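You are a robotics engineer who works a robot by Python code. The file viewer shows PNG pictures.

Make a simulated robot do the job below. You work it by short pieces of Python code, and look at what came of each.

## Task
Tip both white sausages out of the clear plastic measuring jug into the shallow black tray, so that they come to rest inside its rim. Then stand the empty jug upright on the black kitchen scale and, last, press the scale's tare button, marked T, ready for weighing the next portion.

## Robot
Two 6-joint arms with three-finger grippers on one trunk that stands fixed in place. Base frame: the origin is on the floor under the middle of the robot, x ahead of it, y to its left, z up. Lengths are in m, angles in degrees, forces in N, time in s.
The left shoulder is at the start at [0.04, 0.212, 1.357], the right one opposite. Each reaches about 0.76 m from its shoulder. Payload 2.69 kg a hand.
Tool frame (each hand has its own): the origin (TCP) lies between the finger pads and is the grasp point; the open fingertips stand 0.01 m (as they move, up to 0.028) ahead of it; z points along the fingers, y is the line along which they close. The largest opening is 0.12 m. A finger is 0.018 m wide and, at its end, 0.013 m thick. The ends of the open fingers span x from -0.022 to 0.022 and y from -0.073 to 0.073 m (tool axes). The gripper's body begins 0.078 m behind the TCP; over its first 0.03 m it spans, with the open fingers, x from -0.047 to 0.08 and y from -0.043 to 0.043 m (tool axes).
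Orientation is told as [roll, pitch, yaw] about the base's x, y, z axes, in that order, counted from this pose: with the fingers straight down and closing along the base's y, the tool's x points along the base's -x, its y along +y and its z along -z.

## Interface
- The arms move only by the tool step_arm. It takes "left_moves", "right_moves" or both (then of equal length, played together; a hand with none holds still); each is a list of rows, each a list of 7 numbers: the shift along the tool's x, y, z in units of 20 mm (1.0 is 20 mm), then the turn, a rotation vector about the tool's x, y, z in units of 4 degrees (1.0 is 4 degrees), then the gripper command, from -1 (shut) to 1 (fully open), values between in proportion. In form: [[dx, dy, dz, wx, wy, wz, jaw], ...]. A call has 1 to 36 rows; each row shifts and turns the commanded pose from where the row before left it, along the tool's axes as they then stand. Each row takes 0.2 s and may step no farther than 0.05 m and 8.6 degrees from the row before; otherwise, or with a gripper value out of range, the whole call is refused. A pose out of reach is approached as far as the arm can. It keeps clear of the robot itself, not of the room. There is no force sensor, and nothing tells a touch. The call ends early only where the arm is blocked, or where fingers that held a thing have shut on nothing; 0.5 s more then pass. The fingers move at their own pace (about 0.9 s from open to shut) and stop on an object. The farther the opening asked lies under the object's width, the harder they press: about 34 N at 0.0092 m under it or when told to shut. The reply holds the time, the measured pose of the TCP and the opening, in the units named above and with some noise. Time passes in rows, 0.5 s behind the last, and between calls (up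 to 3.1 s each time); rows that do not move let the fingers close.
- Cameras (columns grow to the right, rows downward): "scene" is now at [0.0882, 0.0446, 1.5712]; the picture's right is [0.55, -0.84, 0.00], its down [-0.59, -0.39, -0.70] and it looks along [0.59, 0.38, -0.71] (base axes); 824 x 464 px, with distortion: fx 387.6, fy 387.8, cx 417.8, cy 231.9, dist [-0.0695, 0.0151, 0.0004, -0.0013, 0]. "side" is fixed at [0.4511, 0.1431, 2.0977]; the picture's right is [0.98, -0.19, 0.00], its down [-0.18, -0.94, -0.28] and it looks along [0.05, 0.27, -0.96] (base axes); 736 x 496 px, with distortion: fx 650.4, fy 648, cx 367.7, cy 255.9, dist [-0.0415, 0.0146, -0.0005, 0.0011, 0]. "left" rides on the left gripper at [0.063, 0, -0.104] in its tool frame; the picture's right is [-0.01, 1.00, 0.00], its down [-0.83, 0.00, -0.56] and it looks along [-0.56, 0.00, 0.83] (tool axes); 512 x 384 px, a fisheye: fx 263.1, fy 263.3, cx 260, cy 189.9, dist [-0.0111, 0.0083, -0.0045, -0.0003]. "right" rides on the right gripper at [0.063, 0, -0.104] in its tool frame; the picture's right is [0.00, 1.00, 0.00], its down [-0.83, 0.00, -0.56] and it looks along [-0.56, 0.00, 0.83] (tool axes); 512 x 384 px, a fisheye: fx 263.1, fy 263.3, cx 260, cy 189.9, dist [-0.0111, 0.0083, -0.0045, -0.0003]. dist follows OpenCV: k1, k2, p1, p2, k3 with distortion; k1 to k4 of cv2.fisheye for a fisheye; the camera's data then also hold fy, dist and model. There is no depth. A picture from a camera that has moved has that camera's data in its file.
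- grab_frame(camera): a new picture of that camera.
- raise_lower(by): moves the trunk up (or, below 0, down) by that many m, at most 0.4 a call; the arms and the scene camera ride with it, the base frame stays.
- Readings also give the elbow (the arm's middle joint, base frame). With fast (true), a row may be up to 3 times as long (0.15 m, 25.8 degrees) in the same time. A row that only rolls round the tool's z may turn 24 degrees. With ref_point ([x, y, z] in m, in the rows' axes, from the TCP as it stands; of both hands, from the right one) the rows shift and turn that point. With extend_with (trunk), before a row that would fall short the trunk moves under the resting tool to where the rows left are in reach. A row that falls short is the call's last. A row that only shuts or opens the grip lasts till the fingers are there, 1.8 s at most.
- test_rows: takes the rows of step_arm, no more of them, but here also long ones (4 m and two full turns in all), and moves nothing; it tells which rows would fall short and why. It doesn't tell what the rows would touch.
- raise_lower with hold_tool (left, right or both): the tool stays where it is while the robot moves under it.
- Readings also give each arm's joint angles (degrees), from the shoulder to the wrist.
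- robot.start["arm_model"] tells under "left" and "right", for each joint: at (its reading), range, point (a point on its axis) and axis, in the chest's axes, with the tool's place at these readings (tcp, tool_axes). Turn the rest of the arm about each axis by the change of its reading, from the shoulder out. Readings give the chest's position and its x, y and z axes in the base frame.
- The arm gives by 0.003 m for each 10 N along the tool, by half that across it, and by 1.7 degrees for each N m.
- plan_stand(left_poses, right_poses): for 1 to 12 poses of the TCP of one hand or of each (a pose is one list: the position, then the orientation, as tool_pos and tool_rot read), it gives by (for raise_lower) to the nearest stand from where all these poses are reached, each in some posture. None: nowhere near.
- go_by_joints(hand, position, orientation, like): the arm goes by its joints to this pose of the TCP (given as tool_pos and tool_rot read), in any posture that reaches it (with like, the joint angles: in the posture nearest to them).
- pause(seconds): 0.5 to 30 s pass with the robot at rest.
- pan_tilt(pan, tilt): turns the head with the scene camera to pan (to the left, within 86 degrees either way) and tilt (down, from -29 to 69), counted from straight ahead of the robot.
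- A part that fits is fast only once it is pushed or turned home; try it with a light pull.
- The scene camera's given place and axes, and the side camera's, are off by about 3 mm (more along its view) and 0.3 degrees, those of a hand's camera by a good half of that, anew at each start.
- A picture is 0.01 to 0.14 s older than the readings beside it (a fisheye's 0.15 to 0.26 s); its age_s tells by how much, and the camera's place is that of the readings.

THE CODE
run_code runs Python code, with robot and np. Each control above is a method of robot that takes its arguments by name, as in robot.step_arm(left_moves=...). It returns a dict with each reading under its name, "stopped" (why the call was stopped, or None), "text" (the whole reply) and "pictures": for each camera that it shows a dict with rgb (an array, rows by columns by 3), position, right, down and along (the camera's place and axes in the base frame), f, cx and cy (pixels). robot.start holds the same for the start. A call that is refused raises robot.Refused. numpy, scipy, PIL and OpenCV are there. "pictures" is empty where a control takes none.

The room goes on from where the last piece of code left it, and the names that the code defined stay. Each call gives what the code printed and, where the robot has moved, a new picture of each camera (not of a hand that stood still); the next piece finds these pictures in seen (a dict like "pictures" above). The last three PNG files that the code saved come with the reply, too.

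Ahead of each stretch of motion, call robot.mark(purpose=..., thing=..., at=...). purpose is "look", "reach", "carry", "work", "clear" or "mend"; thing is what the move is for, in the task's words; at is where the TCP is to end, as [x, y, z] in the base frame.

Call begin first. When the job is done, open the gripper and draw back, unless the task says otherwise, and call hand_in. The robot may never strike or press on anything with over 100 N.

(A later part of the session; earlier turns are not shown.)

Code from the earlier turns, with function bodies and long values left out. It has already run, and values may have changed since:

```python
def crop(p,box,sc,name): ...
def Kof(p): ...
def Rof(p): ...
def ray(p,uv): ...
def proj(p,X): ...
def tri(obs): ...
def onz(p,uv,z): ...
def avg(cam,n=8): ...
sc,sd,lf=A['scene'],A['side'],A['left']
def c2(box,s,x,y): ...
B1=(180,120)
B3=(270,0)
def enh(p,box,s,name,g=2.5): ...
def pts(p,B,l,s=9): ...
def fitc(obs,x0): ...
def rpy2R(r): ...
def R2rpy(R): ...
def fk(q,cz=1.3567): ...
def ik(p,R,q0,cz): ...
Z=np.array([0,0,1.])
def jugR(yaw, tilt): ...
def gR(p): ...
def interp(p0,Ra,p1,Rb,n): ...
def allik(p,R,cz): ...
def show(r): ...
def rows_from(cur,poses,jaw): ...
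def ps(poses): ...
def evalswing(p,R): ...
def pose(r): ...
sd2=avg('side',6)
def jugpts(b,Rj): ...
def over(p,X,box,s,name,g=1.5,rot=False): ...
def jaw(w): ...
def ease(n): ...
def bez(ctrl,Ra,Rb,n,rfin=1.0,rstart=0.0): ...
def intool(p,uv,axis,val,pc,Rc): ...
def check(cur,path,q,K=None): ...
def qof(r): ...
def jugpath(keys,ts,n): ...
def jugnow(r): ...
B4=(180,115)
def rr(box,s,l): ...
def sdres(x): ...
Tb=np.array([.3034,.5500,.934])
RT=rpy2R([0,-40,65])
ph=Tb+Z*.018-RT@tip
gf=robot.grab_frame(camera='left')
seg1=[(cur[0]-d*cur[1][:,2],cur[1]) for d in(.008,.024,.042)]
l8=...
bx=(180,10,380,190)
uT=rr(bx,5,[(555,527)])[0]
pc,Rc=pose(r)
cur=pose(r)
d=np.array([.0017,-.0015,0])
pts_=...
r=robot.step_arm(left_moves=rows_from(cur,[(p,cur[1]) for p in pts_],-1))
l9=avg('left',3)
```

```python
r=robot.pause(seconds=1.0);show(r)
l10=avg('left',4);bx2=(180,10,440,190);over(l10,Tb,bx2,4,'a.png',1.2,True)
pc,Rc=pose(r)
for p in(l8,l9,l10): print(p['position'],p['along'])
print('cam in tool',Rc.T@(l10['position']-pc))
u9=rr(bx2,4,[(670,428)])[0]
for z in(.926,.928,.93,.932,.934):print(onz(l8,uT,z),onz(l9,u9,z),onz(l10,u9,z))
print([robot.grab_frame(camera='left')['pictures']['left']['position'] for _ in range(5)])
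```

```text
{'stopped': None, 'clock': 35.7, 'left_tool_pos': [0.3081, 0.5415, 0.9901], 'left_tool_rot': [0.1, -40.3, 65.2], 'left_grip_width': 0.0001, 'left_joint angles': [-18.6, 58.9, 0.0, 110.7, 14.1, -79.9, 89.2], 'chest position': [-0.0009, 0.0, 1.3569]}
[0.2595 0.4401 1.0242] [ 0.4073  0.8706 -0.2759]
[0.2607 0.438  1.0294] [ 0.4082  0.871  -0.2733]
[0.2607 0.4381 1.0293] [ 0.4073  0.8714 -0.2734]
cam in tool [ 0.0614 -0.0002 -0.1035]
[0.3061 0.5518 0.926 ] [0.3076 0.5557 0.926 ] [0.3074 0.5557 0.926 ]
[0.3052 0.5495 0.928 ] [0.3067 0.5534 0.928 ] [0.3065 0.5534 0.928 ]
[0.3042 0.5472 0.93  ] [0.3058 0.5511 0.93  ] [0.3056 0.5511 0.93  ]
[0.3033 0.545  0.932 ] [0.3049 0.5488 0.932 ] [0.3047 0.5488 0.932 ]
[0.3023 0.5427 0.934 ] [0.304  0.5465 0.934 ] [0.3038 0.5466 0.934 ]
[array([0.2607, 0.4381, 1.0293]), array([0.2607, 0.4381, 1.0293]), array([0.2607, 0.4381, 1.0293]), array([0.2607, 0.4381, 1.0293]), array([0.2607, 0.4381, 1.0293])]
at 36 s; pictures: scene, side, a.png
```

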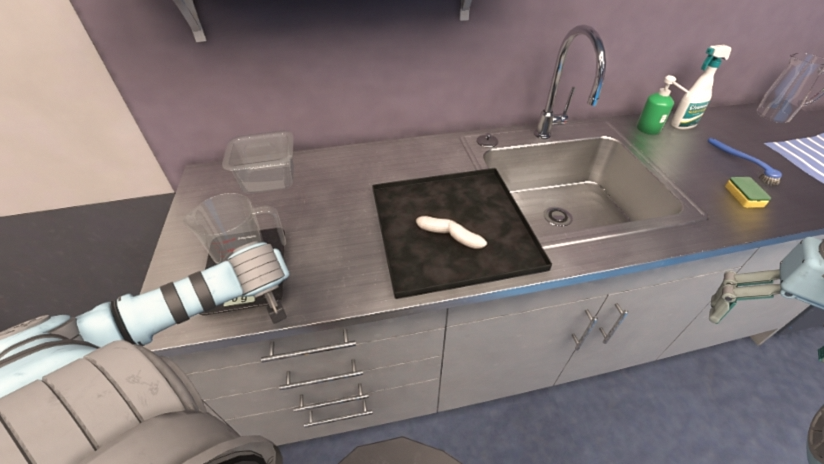

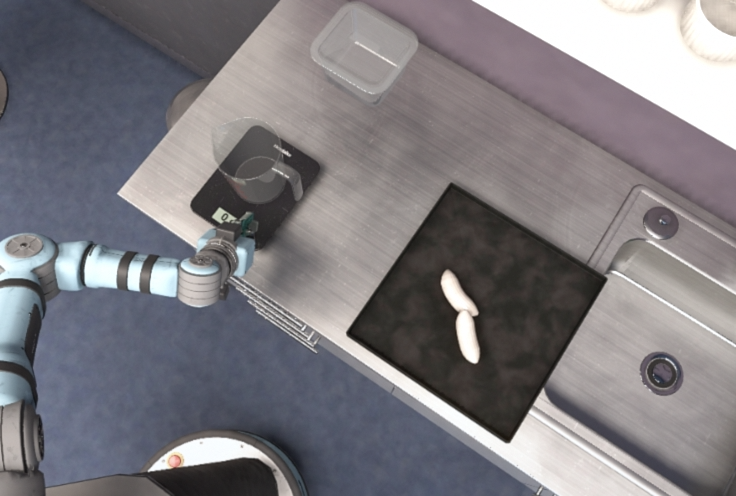

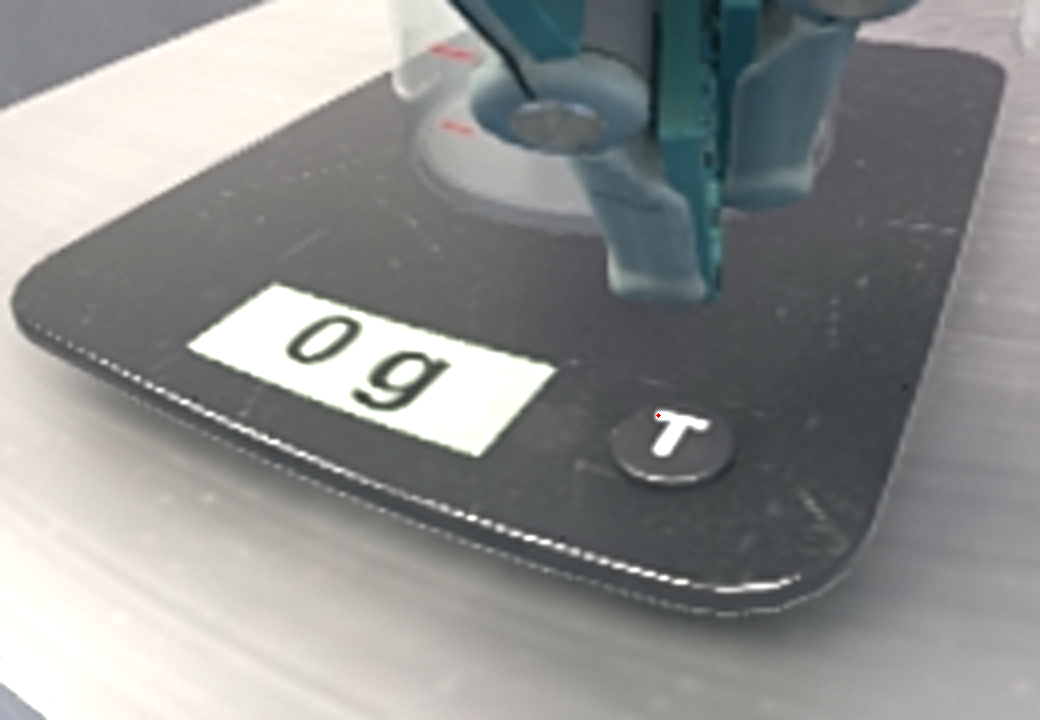

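```python
cur=pose(r);pe=np.array([.325,.455,1.07]);Re=rpy2R([0,-40,55])
path=bez([cur[0],cur[0]-0.06*cur[1][:,2],pe],cur[1],Re,8)
check(cur,path,qof(r))
rows=rows_from(cur,path,[-1,-1,-.5,.3,1,1,1,1])
t=robot.test_rows(left_moves=rows)['text'];print(t)
if t.startswith('every'):
    robot.mark(purpose='clear',thing="scale's tare button",at=pe.tolist())
    r=robot.step_arm(left_moves=rows);show(r)
    crop(avg('side',3),(170,90,630,450),2.6,'a.png')
```

```text
max step 0.023382543166222774 1.9770519971611813
0 [0.3064 0.5374 0.9953] [-20.  60. 113.  15. -81.  90.] 0.0 
1 [0.3043 0.5302 1.004 ] [-21.  62. 116.  16. -82.  93.] 0.0 
2 [0.3028 0.5183 1.0171] [-23.  66. 120.  18. -83.  95.] 0.0 
3 [0.3042 0.5022 1.033 ] [-23.  68. 125.  19. -86.  97.] 0.0 
4 [0.3093 0.485  1.0479] [-20.  67. 129.  20. -91.  94.] 0.0 
5 [0.316  0.4704 1.0592] [-16.  63. 131.  19. -96.  89.] 0.0 
6 [0.3214 0.4608 1.066 ] [-12.  59. 133.  18. -99.  85.] 0.0 
7 [0.325 0.455 1.07 ] [ -10.   57.  133.   18. -101.   82.] 0.0 
every row is in reach
{'stopped': None, 'clock': 37.8, 'left_tool_pos': [0.3259, 0.4564, 1.0705], 'left_tool_rot': [0.0, -39.7, 55.0], 'left_grip_width': 0.1195, 'left_joint angles': [-10.2, 59.0, 0.0, 132.9, 19.2, -100.5, 83.2], 'chest position': [-0.0009, -0.0001, 1.3569]}
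at 38 s; pictures: scene, left, side, a.png
```

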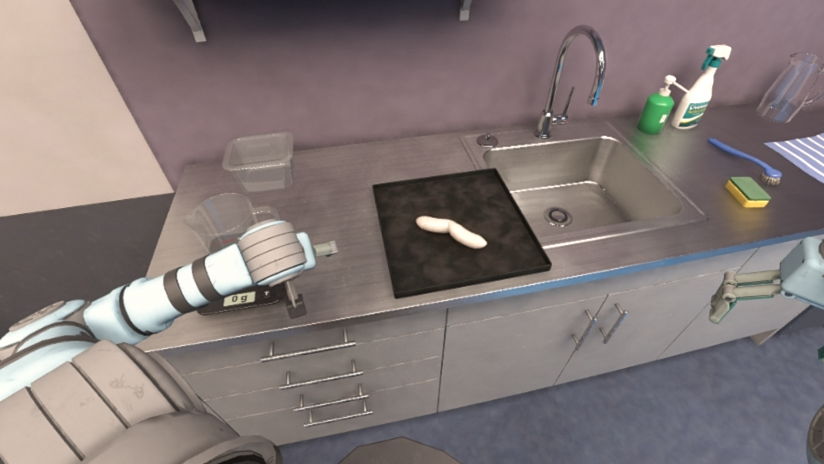

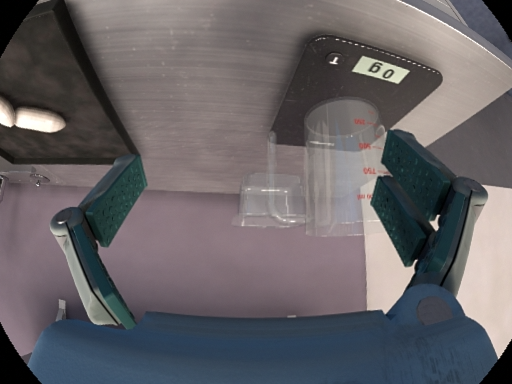

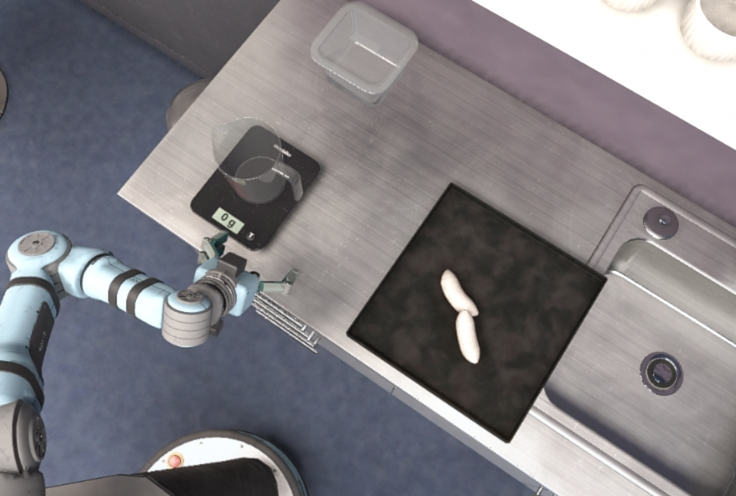

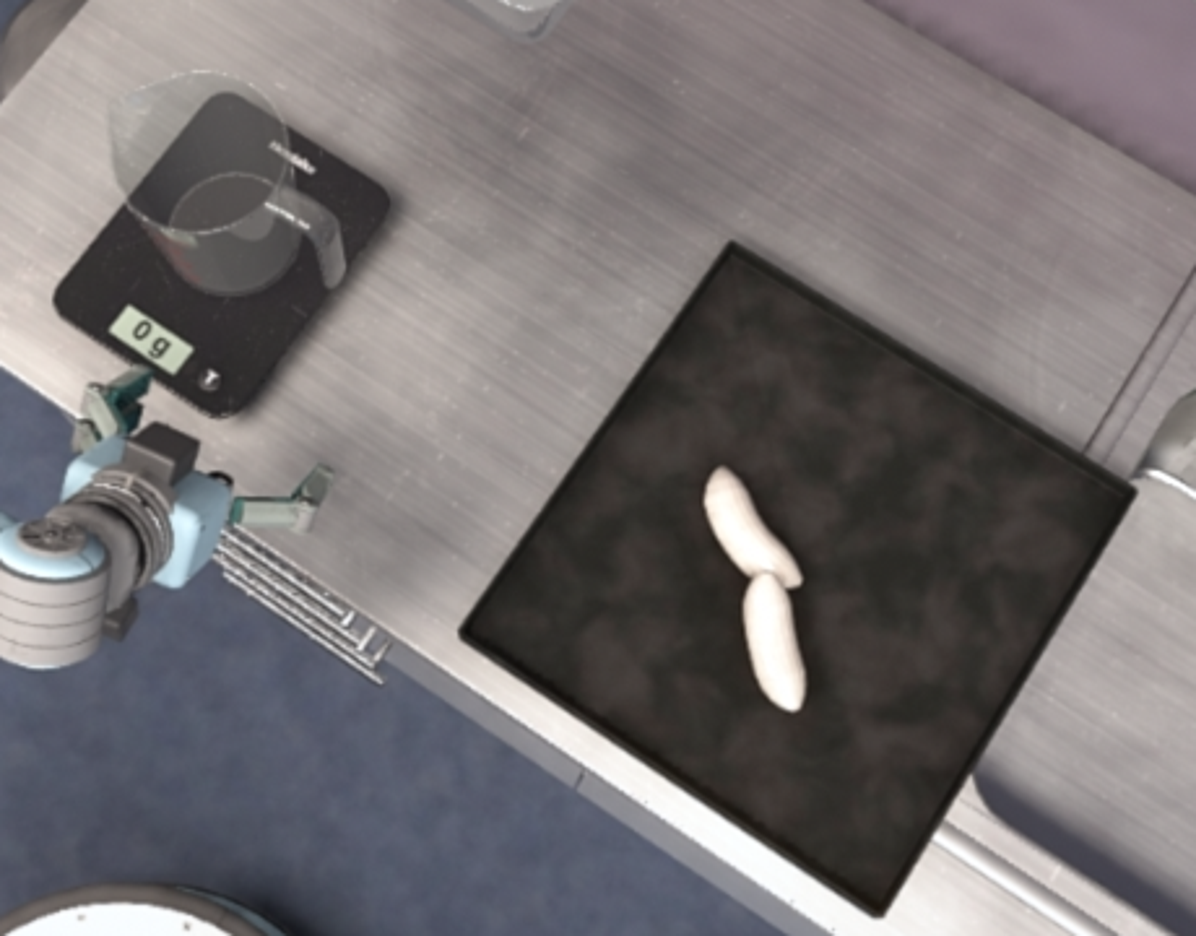

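Request:
hand_in()

```text
Handed in.
```

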